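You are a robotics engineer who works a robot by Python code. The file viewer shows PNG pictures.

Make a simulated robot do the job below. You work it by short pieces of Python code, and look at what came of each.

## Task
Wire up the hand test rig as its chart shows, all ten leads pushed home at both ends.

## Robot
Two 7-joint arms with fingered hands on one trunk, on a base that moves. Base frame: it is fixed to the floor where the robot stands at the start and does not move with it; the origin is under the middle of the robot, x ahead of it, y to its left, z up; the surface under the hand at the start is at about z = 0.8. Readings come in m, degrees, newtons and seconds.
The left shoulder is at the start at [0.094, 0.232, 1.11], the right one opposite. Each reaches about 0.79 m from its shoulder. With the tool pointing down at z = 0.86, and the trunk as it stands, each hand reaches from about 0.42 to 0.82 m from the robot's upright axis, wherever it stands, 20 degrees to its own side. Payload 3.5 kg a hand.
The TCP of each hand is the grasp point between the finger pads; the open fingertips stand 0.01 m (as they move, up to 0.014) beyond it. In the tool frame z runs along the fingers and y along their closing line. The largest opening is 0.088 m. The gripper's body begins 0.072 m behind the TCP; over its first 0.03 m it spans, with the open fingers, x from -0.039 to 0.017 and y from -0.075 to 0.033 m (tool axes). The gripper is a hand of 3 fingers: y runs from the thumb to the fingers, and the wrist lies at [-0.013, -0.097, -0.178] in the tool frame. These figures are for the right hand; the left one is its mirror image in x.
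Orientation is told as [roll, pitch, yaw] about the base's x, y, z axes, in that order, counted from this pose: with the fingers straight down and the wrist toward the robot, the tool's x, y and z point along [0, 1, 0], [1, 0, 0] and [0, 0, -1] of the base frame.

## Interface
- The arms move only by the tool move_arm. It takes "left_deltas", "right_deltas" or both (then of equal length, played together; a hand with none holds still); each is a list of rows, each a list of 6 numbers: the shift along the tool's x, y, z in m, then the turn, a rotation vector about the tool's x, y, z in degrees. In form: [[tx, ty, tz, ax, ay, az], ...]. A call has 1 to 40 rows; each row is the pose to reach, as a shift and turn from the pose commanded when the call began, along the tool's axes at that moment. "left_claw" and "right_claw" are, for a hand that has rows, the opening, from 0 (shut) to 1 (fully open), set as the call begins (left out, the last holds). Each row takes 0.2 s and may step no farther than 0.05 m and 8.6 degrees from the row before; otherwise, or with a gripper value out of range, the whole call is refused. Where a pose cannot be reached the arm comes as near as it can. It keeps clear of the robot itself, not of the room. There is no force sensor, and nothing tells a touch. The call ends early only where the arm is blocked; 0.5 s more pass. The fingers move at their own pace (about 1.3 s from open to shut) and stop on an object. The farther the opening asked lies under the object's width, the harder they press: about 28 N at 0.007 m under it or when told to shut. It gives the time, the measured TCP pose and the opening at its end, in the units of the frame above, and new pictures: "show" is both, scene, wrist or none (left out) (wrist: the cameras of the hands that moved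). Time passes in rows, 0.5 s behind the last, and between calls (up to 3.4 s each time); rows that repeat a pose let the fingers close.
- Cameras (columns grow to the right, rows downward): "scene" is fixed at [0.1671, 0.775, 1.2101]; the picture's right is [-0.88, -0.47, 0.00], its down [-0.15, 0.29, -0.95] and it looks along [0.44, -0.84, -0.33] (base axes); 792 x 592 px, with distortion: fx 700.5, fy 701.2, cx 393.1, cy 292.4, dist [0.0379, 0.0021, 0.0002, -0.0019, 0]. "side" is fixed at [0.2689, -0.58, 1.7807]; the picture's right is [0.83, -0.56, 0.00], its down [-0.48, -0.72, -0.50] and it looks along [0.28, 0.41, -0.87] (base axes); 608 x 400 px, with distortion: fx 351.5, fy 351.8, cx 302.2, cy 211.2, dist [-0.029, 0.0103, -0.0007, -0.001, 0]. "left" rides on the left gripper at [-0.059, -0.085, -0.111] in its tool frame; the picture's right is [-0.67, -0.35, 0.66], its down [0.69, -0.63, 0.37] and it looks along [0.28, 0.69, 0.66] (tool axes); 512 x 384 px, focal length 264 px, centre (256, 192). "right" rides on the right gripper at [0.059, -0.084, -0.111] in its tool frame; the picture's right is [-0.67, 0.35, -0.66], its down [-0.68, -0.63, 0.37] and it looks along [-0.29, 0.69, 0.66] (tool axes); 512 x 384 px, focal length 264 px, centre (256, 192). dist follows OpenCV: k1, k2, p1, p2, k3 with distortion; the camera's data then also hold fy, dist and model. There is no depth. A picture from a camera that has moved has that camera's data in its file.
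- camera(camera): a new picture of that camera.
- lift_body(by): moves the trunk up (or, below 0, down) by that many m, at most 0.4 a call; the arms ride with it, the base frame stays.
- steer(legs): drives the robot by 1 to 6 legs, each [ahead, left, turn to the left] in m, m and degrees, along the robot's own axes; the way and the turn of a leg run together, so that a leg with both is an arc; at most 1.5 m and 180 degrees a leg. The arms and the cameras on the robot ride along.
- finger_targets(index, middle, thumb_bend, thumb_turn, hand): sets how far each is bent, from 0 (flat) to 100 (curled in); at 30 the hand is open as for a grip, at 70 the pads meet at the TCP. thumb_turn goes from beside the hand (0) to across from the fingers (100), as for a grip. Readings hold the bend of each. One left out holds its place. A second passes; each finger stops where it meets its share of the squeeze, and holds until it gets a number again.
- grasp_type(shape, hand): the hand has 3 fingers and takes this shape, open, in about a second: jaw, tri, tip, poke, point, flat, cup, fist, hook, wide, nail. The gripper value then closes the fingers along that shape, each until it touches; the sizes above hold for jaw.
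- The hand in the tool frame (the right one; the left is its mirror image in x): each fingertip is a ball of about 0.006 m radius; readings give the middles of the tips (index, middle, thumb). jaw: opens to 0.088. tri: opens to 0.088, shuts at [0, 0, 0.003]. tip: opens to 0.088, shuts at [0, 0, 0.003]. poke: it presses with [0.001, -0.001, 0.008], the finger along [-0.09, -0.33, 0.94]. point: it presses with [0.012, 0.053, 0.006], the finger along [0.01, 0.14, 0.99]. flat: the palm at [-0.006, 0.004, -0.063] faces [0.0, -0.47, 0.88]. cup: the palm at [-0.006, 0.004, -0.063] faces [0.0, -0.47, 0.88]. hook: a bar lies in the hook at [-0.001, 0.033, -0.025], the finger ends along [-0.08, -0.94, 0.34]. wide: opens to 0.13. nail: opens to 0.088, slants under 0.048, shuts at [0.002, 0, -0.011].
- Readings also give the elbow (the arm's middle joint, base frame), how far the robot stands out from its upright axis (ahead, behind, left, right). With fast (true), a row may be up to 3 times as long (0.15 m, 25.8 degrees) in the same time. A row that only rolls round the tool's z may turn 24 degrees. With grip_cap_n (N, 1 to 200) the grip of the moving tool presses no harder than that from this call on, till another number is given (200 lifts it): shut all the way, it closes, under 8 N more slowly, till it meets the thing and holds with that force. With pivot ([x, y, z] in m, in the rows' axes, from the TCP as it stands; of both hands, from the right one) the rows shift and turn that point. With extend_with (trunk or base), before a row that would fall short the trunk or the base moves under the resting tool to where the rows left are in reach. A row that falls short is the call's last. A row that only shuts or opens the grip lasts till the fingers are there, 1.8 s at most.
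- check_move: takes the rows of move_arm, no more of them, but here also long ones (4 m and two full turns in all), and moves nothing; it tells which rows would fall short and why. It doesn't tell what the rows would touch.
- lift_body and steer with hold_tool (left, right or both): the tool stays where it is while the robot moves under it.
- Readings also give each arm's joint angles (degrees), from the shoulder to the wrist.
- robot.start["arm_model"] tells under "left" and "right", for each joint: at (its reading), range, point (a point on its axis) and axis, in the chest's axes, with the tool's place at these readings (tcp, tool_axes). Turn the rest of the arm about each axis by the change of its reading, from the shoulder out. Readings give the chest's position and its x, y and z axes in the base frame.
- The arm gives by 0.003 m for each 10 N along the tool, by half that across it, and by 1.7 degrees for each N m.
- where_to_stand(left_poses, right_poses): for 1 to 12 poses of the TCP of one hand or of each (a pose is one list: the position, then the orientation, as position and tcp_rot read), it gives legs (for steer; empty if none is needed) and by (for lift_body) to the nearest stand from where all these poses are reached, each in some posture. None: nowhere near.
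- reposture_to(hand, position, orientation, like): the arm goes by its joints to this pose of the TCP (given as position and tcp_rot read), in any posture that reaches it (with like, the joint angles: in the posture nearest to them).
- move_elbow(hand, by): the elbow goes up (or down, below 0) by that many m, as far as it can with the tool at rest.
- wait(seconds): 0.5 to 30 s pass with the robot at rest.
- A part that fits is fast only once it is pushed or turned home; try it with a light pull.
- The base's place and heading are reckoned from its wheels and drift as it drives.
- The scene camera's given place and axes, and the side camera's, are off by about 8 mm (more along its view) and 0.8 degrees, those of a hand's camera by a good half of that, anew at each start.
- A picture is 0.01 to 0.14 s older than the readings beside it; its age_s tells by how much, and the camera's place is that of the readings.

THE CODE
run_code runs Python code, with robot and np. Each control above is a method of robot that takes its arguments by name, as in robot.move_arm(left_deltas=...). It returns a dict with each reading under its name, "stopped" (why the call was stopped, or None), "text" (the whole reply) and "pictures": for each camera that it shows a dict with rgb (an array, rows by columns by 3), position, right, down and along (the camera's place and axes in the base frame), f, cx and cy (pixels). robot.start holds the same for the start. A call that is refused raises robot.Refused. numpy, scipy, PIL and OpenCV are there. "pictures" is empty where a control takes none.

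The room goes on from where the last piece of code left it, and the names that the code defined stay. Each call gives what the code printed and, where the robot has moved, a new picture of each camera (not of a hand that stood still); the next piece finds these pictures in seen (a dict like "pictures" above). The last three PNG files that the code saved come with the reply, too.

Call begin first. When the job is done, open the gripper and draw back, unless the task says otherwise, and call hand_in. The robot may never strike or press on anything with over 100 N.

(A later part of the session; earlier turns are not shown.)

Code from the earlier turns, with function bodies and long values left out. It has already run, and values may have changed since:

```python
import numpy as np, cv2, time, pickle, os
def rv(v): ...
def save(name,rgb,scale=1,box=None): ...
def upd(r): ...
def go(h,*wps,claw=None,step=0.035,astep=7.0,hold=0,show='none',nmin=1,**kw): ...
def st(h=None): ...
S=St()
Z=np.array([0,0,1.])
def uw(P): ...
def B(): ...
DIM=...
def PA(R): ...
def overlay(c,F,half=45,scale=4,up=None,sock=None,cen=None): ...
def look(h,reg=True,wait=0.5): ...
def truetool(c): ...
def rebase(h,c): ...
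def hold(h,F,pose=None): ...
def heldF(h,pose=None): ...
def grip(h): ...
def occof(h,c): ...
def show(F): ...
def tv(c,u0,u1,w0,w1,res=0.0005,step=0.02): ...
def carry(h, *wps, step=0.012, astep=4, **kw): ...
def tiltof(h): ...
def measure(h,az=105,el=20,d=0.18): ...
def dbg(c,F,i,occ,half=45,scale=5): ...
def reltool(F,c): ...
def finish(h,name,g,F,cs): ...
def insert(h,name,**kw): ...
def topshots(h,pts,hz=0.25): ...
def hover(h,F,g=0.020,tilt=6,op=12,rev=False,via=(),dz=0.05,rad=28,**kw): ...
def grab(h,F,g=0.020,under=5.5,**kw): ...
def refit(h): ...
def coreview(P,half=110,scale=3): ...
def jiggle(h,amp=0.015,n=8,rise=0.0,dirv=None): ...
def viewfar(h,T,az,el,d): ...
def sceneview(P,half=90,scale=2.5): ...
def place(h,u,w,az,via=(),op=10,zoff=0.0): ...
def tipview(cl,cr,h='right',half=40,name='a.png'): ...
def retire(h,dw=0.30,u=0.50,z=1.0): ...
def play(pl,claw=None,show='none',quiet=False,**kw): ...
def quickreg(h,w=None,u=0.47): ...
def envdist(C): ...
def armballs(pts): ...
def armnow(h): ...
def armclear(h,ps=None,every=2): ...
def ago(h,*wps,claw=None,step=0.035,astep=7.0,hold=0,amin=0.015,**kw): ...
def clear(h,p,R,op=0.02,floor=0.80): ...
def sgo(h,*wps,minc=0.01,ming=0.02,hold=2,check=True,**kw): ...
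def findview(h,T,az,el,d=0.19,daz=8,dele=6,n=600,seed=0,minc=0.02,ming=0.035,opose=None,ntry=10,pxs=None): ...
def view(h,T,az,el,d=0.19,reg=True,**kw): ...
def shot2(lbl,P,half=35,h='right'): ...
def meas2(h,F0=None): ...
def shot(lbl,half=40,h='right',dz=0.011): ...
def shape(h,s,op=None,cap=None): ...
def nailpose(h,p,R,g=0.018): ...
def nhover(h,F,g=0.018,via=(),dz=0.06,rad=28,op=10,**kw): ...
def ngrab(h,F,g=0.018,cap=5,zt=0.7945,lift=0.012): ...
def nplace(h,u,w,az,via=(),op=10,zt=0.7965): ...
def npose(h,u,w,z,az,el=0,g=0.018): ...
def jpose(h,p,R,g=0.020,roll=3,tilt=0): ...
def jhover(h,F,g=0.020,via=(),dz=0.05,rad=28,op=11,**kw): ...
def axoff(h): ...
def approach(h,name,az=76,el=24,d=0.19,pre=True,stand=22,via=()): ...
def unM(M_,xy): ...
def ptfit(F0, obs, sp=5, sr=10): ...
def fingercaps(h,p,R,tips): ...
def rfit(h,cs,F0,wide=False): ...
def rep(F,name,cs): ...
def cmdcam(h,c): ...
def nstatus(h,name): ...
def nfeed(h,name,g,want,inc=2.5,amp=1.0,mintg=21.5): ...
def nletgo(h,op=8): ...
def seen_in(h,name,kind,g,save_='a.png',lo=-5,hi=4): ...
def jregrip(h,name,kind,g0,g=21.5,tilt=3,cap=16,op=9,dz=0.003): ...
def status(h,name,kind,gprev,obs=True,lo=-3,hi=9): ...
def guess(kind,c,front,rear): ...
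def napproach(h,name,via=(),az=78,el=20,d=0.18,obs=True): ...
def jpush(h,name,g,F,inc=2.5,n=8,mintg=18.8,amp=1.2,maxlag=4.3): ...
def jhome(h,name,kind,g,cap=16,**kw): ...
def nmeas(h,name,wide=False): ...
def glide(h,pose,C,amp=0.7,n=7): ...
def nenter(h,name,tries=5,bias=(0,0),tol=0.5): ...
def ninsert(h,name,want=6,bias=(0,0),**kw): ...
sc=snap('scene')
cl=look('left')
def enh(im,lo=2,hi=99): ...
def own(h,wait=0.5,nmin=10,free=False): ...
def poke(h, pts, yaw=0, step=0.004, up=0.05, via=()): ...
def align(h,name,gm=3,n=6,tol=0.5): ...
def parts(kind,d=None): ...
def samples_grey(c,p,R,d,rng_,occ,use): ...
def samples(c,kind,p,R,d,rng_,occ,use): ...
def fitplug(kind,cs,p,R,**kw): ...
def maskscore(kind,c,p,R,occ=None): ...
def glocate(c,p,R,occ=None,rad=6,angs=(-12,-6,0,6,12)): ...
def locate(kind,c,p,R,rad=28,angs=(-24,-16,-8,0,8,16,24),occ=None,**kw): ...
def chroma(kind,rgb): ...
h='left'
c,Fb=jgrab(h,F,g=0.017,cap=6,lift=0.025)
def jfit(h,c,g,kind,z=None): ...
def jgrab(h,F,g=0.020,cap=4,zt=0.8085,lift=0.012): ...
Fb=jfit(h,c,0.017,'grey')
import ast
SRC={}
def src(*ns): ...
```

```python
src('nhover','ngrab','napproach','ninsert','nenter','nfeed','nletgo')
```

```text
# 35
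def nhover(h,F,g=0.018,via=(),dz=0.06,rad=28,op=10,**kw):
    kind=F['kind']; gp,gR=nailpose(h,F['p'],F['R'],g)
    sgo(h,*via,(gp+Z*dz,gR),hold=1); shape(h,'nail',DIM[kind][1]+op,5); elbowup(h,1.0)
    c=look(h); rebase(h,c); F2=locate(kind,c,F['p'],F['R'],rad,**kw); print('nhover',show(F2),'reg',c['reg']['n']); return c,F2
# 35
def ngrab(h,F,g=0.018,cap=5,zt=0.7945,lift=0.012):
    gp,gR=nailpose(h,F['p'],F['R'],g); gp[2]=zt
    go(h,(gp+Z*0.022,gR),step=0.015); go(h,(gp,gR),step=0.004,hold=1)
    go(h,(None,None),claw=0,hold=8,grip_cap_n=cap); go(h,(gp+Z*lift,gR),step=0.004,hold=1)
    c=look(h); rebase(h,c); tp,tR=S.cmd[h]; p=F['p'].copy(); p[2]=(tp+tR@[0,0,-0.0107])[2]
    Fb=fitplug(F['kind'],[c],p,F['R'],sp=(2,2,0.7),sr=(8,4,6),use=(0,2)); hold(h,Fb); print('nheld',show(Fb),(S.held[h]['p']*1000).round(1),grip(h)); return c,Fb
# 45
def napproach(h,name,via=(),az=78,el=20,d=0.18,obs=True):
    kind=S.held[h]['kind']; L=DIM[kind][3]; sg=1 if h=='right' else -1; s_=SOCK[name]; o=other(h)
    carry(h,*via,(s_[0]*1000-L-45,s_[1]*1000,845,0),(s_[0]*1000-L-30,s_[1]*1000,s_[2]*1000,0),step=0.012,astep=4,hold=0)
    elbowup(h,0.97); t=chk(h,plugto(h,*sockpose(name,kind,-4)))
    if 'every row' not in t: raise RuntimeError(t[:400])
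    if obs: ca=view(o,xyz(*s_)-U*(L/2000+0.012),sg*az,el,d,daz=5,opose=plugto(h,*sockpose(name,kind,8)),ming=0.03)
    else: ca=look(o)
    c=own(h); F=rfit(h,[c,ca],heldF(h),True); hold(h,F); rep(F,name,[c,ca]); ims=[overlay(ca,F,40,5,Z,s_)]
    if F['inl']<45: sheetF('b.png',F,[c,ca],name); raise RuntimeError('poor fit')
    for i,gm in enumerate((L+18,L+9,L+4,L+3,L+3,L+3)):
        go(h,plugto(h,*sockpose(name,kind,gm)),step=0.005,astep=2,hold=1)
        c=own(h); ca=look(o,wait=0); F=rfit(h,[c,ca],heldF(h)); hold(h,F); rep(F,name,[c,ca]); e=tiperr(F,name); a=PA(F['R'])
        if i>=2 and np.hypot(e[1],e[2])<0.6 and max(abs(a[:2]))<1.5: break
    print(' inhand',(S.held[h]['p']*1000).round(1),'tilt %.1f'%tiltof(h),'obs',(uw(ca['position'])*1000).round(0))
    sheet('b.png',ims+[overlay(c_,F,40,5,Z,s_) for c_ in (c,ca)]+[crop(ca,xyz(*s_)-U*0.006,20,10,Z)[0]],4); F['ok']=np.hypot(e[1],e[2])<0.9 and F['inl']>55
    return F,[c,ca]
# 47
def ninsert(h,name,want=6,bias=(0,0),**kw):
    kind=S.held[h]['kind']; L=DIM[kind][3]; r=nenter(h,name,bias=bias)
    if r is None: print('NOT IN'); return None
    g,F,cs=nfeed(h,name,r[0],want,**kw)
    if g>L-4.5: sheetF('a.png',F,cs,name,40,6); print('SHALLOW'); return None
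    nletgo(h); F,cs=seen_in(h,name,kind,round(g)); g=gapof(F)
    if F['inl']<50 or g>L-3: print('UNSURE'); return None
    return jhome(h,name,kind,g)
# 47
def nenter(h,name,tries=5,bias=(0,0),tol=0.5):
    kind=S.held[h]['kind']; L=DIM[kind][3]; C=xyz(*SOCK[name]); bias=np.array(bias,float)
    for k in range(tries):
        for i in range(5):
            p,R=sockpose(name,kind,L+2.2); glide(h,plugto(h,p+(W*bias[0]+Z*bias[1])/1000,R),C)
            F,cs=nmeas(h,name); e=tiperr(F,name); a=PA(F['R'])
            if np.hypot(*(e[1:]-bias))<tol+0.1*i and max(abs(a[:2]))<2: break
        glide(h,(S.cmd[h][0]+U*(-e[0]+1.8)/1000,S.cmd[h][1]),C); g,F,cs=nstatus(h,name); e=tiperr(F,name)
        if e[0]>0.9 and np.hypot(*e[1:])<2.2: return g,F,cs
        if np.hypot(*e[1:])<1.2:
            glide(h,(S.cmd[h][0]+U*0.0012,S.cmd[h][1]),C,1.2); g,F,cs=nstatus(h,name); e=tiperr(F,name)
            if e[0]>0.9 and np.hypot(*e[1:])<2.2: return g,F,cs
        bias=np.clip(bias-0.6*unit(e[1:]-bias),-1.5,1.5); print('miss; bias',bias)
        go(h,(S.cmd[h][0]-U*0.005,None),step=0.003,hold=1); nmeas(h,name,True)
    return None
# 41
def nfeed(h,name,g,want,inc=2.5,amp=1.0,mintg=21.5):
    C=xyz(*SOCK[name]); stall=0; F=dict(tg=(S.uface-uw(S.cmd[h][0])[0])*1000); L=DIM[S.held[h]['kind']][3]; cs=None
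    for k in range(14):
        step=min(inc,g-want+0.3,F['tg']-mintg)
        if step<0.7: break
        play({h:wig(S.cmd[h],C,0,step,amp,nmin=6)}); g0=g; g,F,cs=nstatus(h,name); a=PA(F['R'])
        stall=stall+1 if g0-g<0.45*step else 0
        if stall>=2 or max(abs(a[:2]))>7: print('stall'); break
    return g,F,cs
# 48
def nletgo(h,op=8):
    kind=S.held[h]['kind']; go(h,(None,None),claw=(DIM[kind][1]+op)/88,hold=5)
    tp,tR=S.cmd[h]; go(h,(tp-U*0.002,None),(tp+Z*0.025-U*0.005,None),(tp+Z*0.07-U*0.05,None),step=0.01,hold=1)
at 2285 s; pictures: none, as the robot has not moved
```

```python
src('seen_in','jhome','nplace','npose','jhover','jgrab','poke','shape','retire','elbowup','station','moveto','quickreg','lift')
```

```text
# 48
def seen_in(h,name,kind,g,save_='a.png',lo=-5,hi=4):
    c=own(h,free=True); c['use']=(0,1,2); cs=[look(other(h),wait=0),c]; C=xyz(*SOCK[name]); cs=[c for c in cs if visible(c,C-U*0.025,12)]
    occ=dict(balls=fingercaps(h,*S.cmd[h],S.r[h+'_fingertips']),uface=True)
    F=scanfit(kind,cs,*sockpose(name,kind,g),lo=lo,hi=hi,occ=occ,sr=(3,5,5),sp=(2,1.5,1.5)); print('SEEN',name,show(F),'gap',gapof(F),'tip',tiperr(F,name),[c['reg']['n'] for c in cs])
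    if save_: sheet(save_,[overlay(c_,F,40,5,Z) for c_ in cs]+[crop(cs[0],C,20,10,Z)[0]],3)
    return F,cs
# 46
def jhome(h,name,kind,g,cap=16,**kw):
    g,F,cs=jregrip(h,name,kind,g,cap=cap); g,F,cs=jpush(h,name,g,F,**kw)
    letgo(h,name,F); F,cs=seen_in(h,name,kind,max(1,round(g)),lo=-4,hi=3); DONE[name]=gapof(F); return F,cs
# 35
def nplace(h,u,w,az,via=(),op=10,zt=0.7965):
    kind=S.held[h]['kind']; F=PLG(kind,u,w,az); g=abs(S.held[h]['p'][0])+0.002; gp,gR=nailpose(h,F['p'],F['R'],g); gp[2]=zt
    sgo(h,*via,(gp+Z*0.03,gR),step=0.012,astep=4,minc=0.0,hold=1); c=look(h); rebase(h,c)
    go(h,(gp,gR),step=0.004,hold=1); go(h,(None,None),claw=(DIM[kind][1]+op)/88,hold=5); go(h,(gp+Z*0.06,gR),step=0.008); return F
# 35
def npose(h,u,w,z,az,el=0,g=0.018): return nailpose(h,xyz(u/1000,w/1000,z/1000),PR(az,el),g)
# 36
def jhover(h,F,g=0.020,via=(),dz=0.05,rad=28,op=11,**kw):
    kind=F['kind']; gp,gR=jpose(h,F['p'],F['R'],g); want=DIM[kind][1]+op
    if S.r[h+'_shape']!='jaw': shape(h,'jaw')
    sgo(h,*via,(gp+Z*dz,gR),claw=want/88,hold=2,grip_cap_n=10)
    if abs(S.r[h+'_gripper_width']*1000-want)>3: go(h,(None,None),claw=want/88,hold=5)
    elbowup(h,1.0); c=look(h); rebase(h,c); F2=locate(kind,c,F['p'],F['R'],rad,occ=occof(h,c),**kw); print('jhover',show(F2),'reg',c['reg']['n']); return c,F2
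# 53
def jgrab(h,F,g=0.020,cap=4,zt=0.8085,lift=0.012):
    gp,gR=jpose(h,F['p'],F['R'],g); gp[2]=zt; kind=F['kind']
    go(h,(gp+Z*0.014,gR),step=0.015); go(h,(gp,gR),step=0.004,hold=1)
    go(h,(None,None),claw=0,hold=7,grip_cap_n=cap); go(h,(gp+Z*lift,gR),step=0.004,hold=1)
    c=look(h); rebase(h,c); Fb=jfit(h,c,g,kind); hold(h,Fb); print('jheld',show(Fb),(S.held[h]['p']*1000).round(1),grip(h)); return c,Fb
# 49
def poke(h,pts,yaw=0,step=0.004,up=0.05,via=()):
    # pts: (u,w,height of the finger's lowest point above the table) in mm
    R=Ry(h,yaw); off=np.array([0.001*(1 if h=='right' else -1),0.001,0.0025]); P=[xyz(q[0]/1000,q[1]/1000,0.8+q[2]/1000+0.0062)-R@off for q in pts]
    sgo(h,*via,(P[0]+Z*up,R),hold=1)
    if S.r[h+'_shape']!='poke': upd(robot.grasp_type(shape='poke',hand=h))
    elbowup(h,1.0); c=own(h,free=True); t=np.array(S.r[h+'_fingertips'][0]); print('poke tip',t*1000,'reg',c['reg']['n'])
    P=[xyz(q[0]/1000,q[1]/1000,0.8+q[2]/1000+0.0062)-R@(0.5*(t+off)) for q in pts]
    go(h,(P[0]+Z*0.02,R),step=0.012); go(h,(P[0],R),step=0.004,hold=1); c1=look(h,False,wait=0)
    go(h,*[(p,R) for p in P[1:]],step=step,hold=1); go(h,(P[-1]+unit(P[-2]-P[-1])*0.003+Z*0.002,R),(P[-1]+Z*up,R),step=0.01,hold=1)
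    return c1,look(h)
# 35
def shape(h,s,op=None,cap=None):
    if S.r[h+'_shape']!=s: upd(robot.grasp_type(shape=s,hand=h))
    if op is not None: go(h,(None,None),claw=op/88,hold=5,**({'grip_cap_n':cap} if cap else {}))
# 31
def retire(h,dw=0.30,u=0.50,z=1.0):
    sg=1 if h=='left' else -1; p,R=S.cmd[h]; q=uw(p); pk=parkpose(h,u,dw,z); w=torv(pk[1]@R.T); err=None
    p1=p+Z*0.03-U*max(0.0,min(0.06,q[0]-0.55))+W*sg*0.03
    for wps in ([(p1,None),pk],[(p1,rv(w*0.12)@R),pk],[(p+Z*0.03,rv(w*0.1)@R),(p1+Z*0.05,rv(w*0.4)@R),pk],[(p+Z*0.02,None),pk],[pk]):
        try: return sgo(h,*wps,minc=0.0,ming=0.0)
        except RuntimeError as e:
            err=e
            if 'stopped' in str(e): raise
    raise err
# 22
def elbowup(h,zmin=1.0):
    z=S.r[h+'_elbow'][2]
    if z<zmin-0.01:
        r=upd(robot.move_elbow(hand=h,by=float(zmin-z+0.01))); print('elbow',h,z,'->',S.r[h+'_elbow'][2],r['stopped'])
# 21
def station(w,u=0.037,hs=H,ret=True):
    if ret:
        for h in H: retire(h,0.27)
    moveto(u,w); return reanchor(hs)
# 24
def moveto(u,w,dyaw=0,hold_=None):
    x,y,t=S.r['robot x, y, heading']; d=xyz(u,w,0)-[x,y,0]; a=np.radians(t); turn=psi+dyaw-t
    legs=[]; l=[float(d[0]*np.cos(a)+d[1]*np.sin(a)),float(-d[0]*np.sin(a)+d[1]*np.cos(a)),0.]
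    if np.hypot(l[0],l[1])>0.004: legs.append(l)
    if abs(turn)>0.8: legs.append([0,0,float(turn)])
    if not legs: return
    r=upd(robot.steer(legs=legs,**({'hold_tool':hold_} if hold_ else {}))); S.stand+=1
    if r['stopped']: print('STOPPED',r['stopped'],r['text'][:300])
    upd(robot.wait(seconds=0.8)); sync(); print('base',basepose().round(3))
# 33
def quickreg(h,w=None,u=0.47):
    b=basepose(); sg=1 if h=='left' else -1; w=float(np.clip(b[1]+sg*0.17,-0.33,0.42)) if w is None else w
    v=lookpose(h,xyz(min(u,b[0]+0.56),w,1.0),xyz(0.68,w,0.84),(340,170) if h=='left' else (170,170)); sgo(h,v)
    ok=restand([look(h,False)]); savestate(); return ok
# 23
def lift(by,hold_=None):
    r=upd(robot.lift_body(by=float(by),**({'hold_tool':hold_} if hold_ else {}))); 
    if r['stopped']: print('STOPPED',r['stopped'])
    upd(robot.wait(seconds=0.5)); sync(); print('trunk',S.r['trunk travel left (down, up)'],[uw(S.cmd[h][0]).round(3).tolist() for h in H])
at 2285 s; pictures: none, as the robot has not moved
```

```python
src('stage1','finish','seat','letgo','verify','pushmore','jregrip','jpush','status','nstatus','nmeas','glide','wig')
```

```text
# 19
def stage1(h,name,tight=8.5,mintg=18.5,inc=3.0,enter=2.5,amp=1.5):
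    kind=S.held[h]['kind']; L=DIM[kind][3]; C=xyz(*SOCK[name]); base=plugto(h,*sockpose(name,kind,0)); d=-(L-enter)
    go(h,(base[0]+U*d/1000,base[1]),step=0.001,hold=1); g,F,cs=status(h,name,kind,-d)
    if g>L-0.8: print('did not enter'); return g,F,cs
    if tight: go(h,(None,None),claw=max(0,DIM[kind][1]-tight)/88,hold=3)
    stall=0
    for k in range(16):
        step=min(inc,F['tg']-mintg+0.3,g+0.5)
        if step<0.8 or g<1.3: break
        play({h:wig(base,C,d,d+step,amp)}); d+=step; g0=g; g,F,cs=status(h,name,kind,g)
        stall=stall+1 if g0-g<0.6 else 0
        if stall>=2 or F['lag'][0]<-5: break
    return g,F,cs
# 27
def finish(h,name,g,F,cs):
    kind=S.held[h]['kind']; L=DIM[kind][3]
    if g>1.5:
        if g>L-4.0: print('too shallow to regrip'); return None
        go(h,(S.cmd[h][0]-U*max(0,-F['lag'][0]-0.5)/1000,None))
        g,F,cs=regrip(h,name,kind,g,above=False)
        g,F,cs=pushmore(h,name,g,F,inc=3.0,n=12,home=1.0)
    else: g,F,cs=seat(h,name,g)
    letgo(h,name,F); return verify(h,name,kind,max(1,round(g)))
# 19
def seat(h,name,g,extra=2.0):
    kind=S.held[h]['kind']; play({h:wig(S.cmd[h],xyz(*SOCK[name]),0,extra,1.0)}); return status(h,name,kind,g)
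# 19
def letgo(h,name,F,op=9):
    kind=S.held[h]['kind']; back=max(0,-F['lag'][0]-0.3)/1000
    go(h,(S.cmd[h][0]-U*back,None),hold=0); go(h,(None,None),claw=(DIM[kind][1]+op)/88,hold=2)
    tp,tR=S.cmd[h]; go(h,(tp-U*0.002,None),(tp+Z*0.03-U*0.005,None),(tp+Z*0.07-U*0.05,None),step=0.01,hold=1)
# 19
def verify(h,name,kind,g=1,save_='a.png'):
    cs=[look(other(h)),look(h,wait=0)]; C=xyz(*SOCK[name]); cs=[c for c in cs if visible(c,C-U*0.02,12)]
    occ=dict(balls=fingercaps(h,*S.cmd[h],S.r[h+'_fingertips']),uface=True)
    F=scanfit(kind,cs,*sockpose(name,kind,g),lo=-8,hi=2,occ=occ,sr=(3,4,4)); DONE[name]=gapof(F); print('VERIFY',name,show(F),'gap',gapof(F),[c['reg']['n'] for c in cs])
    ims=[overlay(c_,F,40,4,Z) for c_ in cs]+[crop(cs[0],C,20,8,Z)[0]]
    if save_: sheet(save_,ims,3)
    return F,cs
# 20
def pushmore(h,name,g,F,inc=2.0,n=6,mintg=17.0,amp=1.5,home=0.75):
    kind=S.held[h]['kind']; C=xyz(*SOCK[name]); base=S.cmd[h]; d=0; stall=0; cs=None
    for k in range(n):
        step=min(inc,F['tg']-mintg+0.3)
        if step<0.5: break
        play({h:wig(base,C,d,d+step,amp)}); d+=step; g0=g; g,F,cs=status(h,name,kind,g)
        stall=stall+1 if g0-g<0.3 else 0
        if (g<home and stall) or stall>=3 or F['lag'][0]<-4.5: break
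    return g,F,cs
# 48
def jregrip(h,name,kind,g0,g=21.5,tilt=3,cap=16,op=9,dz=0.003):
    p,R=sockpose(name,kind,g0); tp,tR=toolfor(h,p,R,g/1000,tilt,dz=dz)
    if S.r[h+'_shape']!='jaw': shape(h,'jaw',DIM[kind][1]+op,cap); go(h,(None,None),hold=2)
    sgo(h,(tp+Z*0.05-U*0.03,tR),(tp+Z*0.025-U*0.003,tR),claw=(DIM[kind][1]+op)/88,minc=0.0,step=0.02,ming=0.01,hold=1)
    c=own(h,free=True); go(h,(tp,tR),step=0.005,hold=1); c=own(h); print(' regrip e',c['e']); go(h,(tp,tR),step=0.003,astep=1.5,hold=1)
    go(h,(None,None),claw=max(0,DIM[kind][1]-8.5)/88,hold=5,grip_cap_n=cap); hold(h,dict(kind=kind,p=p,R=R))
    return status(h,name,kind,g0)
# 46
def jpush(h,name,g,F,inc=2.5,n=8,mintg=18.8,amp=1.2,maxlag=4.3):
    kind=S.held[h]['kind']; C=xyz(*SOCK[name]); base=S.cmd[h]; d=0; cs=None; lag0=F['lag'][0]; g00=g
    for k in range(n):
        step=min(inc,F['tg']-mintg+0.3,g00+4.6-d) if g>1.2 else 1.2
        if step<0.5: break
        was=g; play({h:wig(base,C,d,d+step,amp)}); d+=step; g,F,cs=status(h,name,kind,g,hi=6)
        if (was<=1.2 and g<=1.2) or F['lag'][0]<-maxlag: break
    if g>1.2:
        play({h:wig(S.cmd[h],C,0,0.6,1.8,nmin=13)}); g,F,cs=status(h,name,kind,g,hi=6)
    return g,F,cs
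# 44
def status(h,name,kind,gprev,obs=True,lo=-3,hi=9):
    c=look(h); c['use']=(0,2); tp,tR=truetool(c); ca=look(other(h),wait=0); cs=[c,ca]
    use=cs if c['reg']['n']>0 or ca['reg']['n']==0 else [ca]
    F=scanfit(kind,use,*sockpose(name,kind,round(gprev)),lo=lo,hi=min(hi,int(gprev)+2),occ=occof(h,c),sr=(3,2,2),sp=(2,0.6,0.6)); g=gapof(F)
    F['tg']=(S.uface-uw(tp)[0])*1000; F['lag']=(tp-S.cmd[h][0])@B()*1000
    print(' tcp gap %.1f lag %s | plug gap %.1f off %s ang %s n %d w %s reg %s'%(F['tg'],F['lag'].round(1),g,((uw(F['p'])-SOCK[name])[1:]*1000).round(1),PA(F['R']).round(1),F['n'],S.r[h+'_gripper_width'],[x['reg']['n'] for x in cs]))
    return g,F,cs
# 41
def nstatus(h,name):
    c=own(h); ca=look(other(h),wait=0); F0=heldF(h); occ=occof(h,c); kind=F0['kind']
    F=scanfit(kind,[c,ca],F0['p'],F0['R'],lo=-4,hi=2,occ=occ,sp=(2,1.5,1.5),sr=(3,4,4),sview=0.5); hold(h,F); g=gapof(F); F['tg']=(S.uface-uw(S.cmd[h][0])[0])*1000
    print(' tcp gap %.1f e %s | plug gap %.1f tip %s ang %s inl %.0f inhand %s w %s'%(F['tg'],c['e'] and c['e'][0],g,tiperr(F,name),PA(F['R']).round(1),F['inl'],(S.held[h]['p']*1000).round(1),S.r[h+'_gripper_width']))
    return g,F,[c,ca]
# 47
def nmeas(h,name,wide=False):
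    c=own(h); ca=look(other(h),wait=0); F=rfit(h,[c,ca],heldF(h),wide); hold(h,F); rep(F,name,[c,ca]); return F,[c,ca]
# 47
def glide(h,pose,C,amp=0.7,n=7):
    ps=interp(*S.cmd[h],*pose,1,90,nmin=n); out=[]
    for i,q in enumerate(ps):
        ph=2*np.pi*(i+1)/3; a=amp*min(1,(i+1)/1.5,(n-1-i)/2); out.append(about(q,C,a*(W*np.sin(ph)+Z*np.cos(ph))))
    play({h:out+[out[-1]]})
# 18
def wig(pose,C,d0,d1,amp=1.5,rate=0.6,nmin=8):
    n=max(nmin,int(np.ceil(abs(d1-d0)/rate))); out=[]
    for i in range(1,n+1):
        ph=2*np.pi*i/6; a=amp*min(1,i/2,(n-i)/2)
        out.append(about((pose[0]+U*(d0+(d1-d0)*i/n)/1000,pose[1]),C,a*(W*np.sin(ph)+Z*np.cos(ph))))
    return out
at 2285 s; pictures: none, as the robot has not moved
```

```python
src('look','own','view','topshots','topmosaic','tv','grid','locate','guess','PLG','jpose','jfit','glocate','Ry','toolfor','plugto')
st()
sc=robot.camera(camera='side')['pictures']['side']; save('a.png',sc['rgb']) if 'save' in globals() else None
sc=robot.camera(camera='scene')['pictures']['scene']; save('b.png',sc['rgb'])
cl=look('left'); save('c.png',cl['rgb'])
```

```text
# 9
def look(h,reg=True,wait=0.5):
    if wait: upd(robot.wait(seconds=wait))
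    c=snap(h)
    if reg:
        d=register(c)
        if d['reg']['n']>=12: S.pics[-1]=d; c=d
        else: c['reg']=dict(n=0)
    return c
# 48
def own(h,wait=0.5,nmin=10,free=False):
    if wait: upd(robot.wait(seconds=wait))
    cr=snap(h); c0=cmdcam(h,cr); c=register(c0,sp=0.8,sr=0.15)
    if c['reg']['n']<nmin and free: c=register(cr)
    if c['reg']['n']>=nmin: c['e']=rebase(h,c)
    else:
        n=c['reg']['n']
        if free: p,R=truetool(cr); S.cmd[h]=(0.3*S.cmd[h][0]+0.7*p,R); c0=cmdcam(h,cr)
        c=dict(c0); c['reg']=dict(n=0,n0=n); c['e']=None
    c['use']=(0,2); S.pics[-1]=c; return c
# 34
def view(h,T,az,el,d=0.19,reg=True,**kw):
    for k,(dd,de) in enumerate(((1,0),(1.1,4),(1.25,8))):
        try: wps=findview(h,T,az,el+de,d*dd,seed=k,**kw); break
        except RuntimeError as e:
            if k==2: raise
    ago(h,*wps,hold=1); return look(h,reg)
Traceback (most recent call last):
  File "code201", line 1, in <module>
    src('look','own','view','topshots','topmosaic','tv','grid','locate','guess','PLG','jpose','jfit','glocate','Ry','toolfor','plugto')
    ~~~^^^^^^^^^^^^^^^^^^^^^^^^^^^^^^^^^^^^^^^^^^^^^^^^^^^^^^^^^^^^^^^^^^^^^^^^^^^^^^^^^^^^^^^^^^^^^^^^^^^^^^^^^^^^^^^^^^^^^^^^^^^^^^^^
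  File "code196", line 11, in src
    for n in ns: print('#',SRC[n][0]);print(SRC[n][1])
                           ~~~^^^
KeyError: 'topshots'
at 2285 s; pictures: none, as the robot has not moved
```

```python
src('topmosaic','tv','locate','guess','PLG','jpose','jfit','glocate','Ry','toolfor','plugto','save','sheet','lookpose')
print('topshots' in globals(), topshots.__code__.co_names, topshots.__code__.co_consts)
st()
sc=robot.camera(camera='side')['pictures']['side']; save('a.png',sc['rgb'])
sc=robot.camera(camera='scene')['pictures']['scene']; save('b.png',sc['rgb'])
cl=look('left'); save('c.png',cl['rgb'])
```

```text
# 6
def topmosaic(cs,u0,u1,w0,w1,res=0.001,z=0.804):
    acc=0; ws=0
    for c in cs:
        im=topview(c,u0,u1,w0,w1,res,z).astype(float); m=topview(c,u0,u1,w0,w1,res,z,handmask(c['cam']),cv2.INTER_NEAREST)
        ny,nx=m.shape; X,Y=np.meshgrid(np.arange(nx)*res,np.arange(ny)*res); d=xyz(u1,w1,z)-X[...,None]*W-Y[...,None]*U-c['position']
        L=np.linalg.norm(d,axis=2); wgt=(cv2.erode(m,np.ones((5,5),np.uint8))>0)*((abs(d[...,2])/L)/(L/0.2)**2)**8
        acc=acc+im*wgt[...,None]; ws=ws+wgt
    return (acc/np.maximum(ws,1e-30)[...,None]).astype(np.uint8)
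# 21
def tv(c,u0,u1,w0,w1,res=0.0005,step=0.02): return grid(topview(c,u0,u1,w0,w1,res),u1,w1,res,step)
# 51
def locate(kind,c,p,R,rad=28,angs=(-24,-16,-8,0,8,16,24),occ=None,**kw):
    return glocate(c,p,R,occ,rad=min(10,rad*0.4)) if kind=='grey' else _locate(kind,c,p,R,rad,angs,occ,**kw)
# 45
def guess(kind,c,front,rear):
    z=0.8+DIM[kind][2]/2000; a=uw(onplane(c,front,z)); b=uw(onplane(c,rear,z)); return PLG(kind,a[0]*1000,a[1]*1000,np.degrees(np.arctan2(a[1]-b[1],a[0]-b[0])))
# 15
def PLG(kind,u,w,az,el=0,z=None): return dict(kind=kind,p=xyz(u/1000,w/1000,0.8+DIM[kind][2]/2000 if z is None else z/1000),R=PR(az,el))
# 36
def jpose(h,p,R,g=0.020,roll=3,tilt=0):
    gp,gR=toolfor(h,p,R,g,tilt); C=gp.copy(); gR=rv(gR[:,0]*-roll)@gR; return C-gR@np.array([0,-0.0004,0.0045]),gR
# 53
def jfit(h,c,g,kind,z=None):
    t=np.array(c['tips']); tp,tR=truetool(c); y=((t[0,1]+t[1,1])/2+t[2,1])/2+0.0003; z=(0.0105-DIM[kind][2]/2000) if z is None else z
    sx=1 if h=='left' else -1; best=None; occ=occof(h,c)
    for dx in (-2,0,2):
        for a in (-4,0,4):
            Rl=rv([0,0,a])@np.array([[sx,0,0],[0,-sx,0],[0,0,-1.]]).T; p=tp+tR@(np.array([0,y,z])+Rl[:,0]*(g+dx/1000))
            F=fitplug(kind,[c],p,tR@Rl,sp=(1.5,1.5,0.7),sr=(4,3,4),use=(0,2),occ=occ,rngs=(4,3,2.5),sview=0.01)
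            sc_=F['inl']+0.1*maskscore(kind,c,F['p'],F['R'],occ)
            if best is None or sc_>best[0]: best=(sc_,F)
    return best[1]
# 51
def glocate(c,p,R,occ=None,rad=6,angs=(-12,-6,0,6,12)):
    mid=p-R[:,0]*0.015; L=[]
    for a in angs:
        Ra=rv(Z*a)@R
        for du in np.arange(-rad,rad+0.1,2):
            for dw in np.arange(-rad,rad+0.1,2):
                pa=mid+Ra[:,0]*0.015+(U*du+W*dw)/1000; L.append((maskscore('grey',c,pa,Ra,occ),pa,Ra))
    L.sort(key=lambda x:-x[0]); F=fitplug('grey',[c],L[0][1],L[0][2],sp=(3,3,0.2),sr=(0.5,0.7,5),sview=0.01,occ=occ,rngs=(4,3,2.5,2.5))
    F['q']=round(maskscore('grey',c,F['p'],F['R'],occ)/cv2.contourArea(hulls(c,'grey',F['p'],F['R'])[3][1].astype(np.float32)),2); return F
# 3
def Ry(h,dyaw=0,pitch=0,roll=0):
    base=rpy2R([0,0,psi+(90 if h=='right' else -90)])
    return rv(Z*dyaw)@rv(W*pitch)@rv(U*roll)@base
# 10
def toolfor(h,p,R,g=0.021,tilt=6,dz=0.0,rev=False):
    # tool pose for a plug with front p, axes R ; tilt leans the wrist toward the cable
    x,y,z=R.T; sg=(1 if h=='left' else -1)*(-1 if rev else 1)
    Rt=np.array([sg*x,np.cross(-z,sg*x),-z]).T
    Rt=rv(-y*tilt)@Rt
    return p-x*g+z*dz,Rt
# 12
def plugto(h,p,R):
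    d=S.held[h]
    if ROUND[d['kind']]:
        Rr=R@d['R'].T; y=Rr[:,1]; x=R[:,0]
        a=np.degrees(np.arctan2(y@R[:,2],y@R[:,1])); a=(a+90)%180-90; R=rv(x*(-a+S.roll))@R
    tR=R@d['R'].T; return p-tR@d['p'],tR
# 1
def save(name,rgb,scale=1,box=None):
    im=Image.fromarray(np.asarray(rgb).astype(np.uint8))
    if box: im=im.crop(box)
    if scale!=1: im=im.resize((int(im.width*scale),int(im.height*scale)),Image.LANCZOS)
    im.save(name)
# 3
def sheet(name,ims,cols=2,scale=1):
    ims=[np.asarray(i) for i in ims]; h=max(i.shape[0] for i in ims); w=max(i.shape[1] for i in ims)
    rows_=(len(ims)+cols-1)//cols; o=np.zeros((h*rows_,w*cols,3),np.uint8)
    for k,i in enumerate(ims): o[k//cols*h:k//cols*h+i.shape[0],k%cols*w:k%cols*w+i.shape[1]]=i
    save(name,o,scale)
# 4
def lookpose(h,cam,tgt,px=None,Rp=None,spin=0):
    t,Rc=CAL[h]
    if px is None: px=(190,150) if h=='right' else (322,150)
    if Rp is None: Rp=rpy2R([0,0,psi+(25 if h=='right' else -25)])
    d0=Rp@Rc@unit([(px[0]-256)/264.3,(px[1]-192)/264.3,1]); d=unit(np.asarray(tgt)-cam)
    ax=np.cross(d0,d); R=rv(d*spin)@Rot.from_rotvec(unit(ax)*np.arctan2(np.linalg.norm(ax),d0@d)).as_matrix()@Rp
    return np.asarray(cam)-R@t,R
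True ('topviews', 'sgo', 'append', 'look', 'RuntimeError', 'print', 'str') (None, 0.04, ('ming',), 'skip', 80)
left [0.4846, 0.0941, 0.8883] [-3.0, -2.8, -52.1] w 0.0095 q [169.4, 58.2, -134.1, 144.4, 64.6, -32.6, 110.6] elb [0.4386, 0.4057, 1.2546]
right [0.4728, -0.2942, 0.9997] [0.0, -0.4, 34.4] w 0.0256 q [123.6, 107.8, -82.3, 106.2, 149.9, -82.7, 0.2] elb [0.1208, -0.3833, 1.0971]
at 2285 s; pictures: scene, side, a.png, b.png, c.png
```

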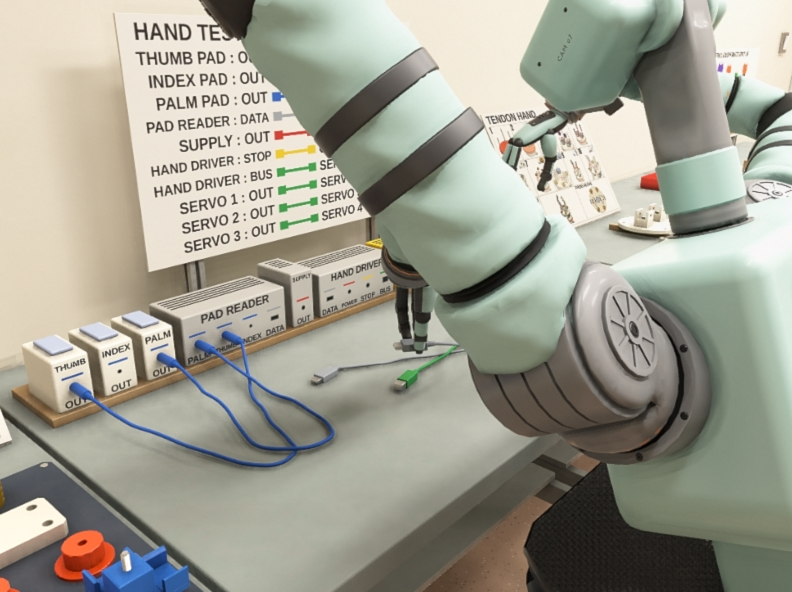

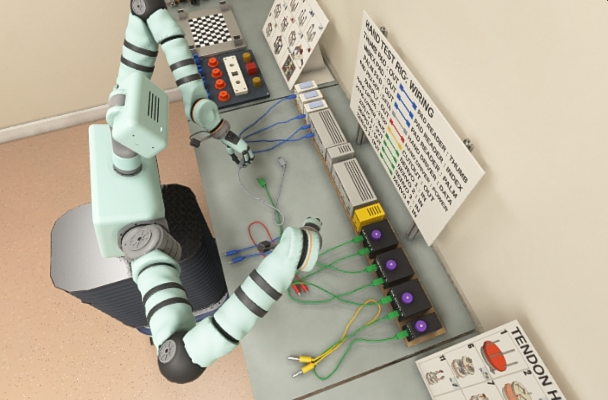

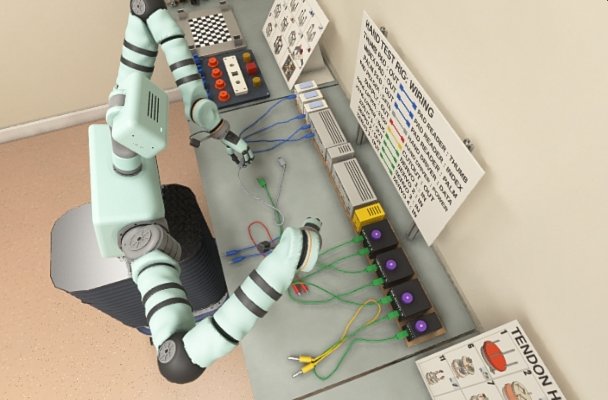

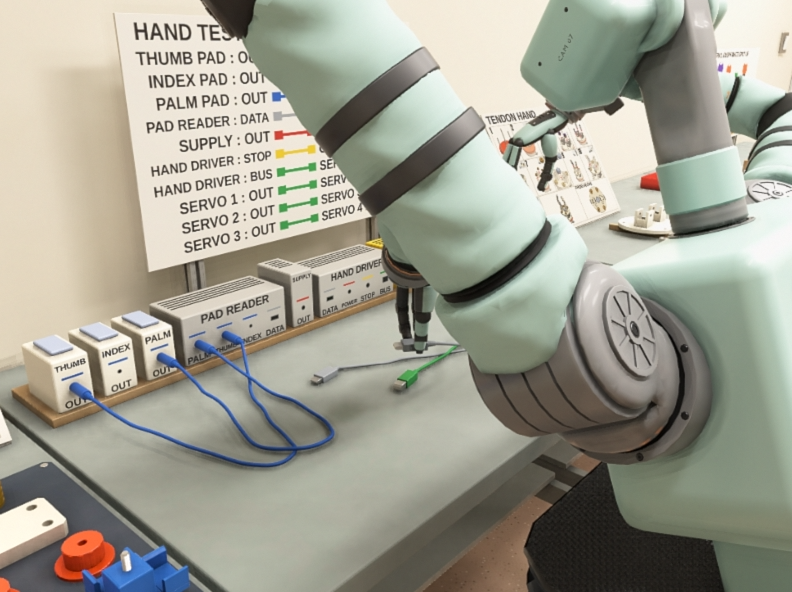

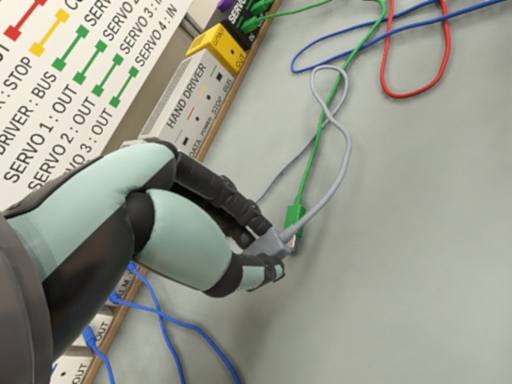

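```python
save('a.png',cl['rgb'],6,(260,40,400,250))
print(S.held['left'], uw(heldF('left')['p']), PA(heldF('left')['R']))
print(S.r.keys())
```

```text
{'kind': 'grey', 'p': array([ 0.018, -0.004,  0.005]), 'R': array([[ 0.998, -0.035, -0.049],
       [-0.032, -0.998,  0.051],
       [-0.051, -0.049, -0.997]])} [0.45  0.235 0.88 ] [55. -0. -0.]
dict_keys(['stopped', 'time_s', 'left_position', 'left_tcp_rot', 'left_gripper_width', 'left_shape', 'left_bend', 'left_fingertips', 'left_joint angles', 'left_elbow', 'right_position', 'right_tcp_rot', 'right_gripper_width', 'right_shape', 'right_bend', 'right_fingertips', 'right_joint angles', 'right_elbow', 'trunk travel left (down, up)', 'robot x, y, heading', 'stands out', 'chest position', 'chest axes', 'arm_model', "left joints allow a turn about the tool's z of", "right joints allow a turn about the tool's z of", 'taken', 'left hand out of reach, approached as far as the arm can', 'stopped in row 13 (left hand)', 'right hand out of reach, approached as far as the arm can'])
at 2285 s; pictures: a.png
```

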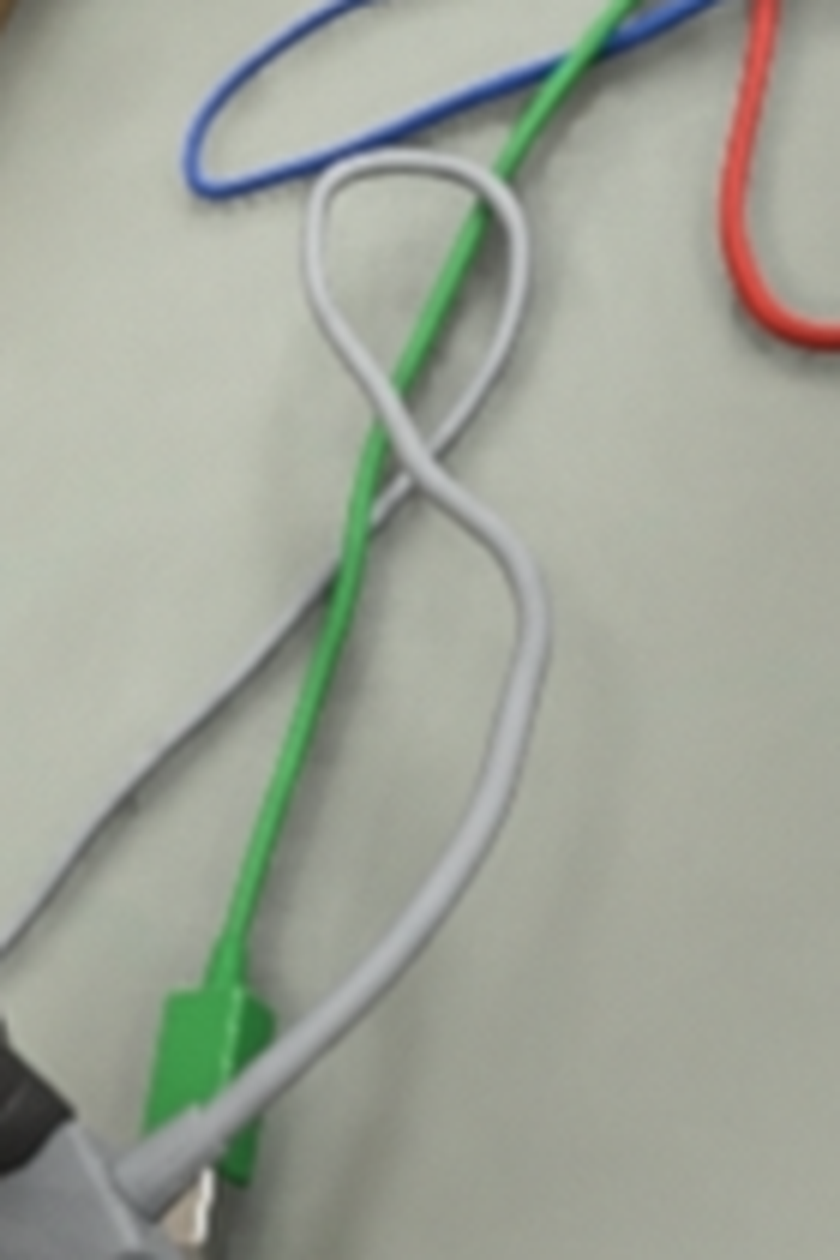

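```python
h='left'
carry(h,(452,250,880,30),(455,270,880,10))
r=upd(robot.move_elbow(hand=h,by=-0.1)); print(r['stopped']); st(h)
c=look(h); save('a.png',c['rgb'],1.5); save('b.png',tv(c,0.32,0.72,-0.15,0.5,0.0007,0.05))
```

```text
None
left [0.4911, 0.1404, 0.8881] [-2.8, -3.0, -97.1] w 0.0095 q [100.0, 82.4, -63.0, 134.8, 127.0, -59.0, 9.3] elb [0.506, 0.5273, 1.054]
at 2291 s; pictures: scene, left, side, a.png, b.png
```

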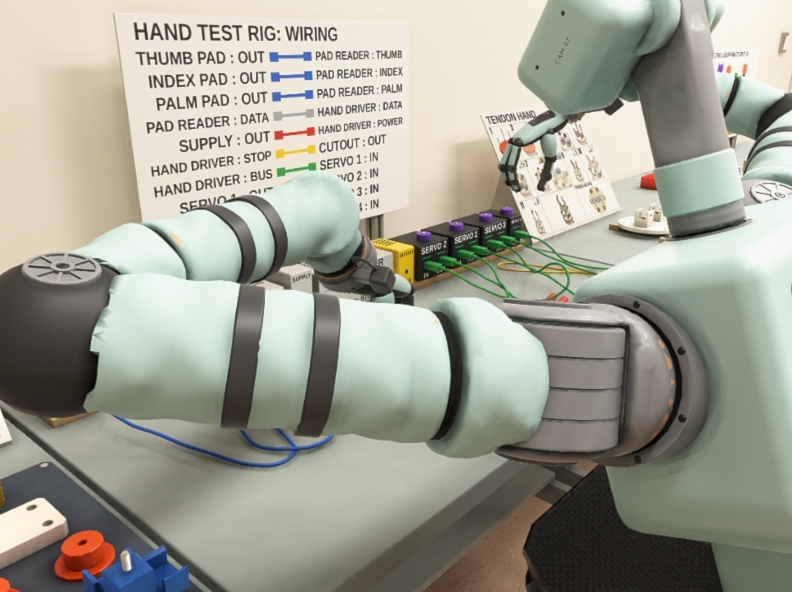

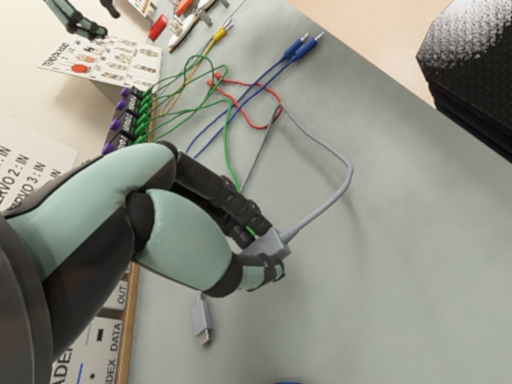

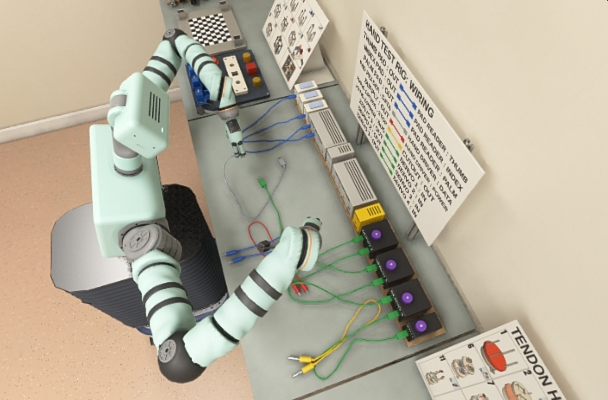

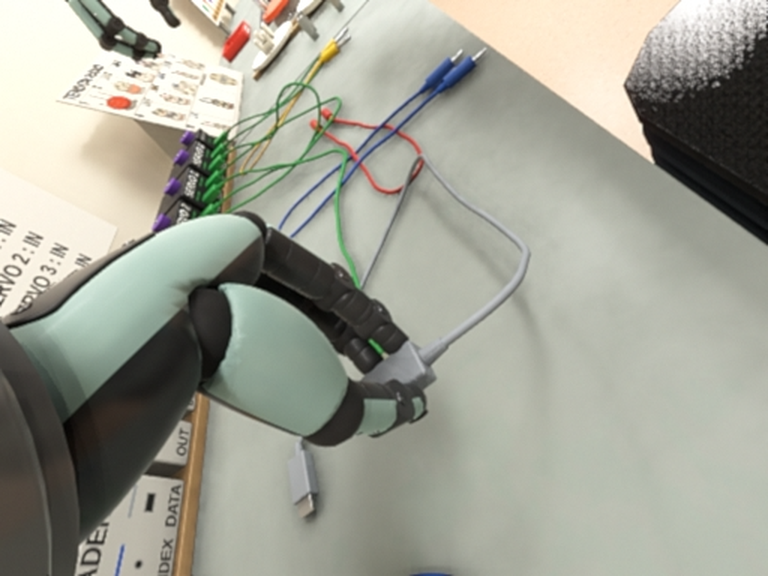

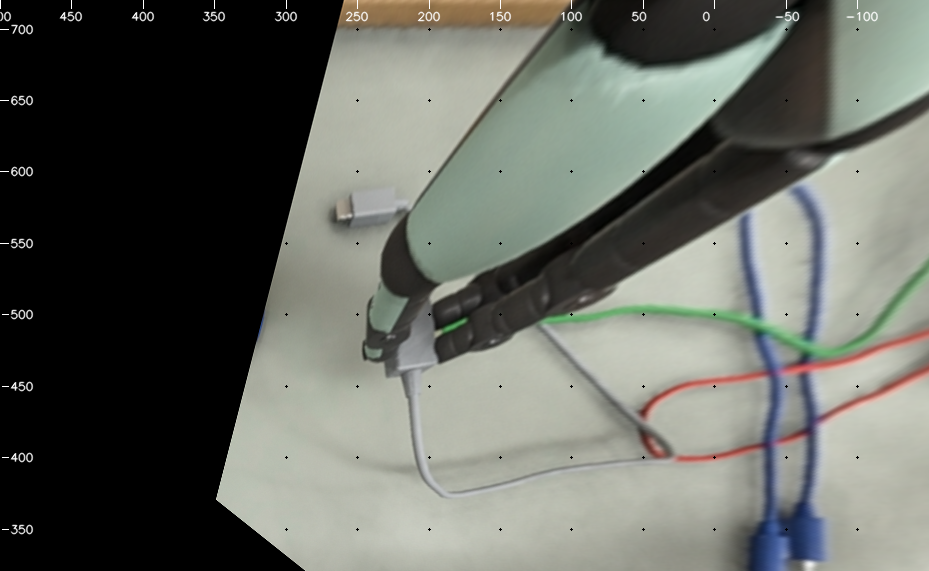

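```python
G2=place(h,452,280,10)
sgo(h,(S.cmd[h][0]+Z*0.06,None))
c=look(h); print(c['reg']['n']); save('a.png',c['rgb'],1.5); save('b.png',tv(c,0.32,0.72,-0.15,0.5,0.0007,0.05)); st(h)
```

```text
20
left [0.4919, 0.1477, 0.9132] [-3.0, -2.9, -97.5] w 0.0278 q [101.1, 84.6, -59.4, 133.8, 134.2, -63.0, 7.9] elb [0.4974, 0.5386, 1.061]
at 2300 s; pictures: scene, left, side, a.png, b.png
```

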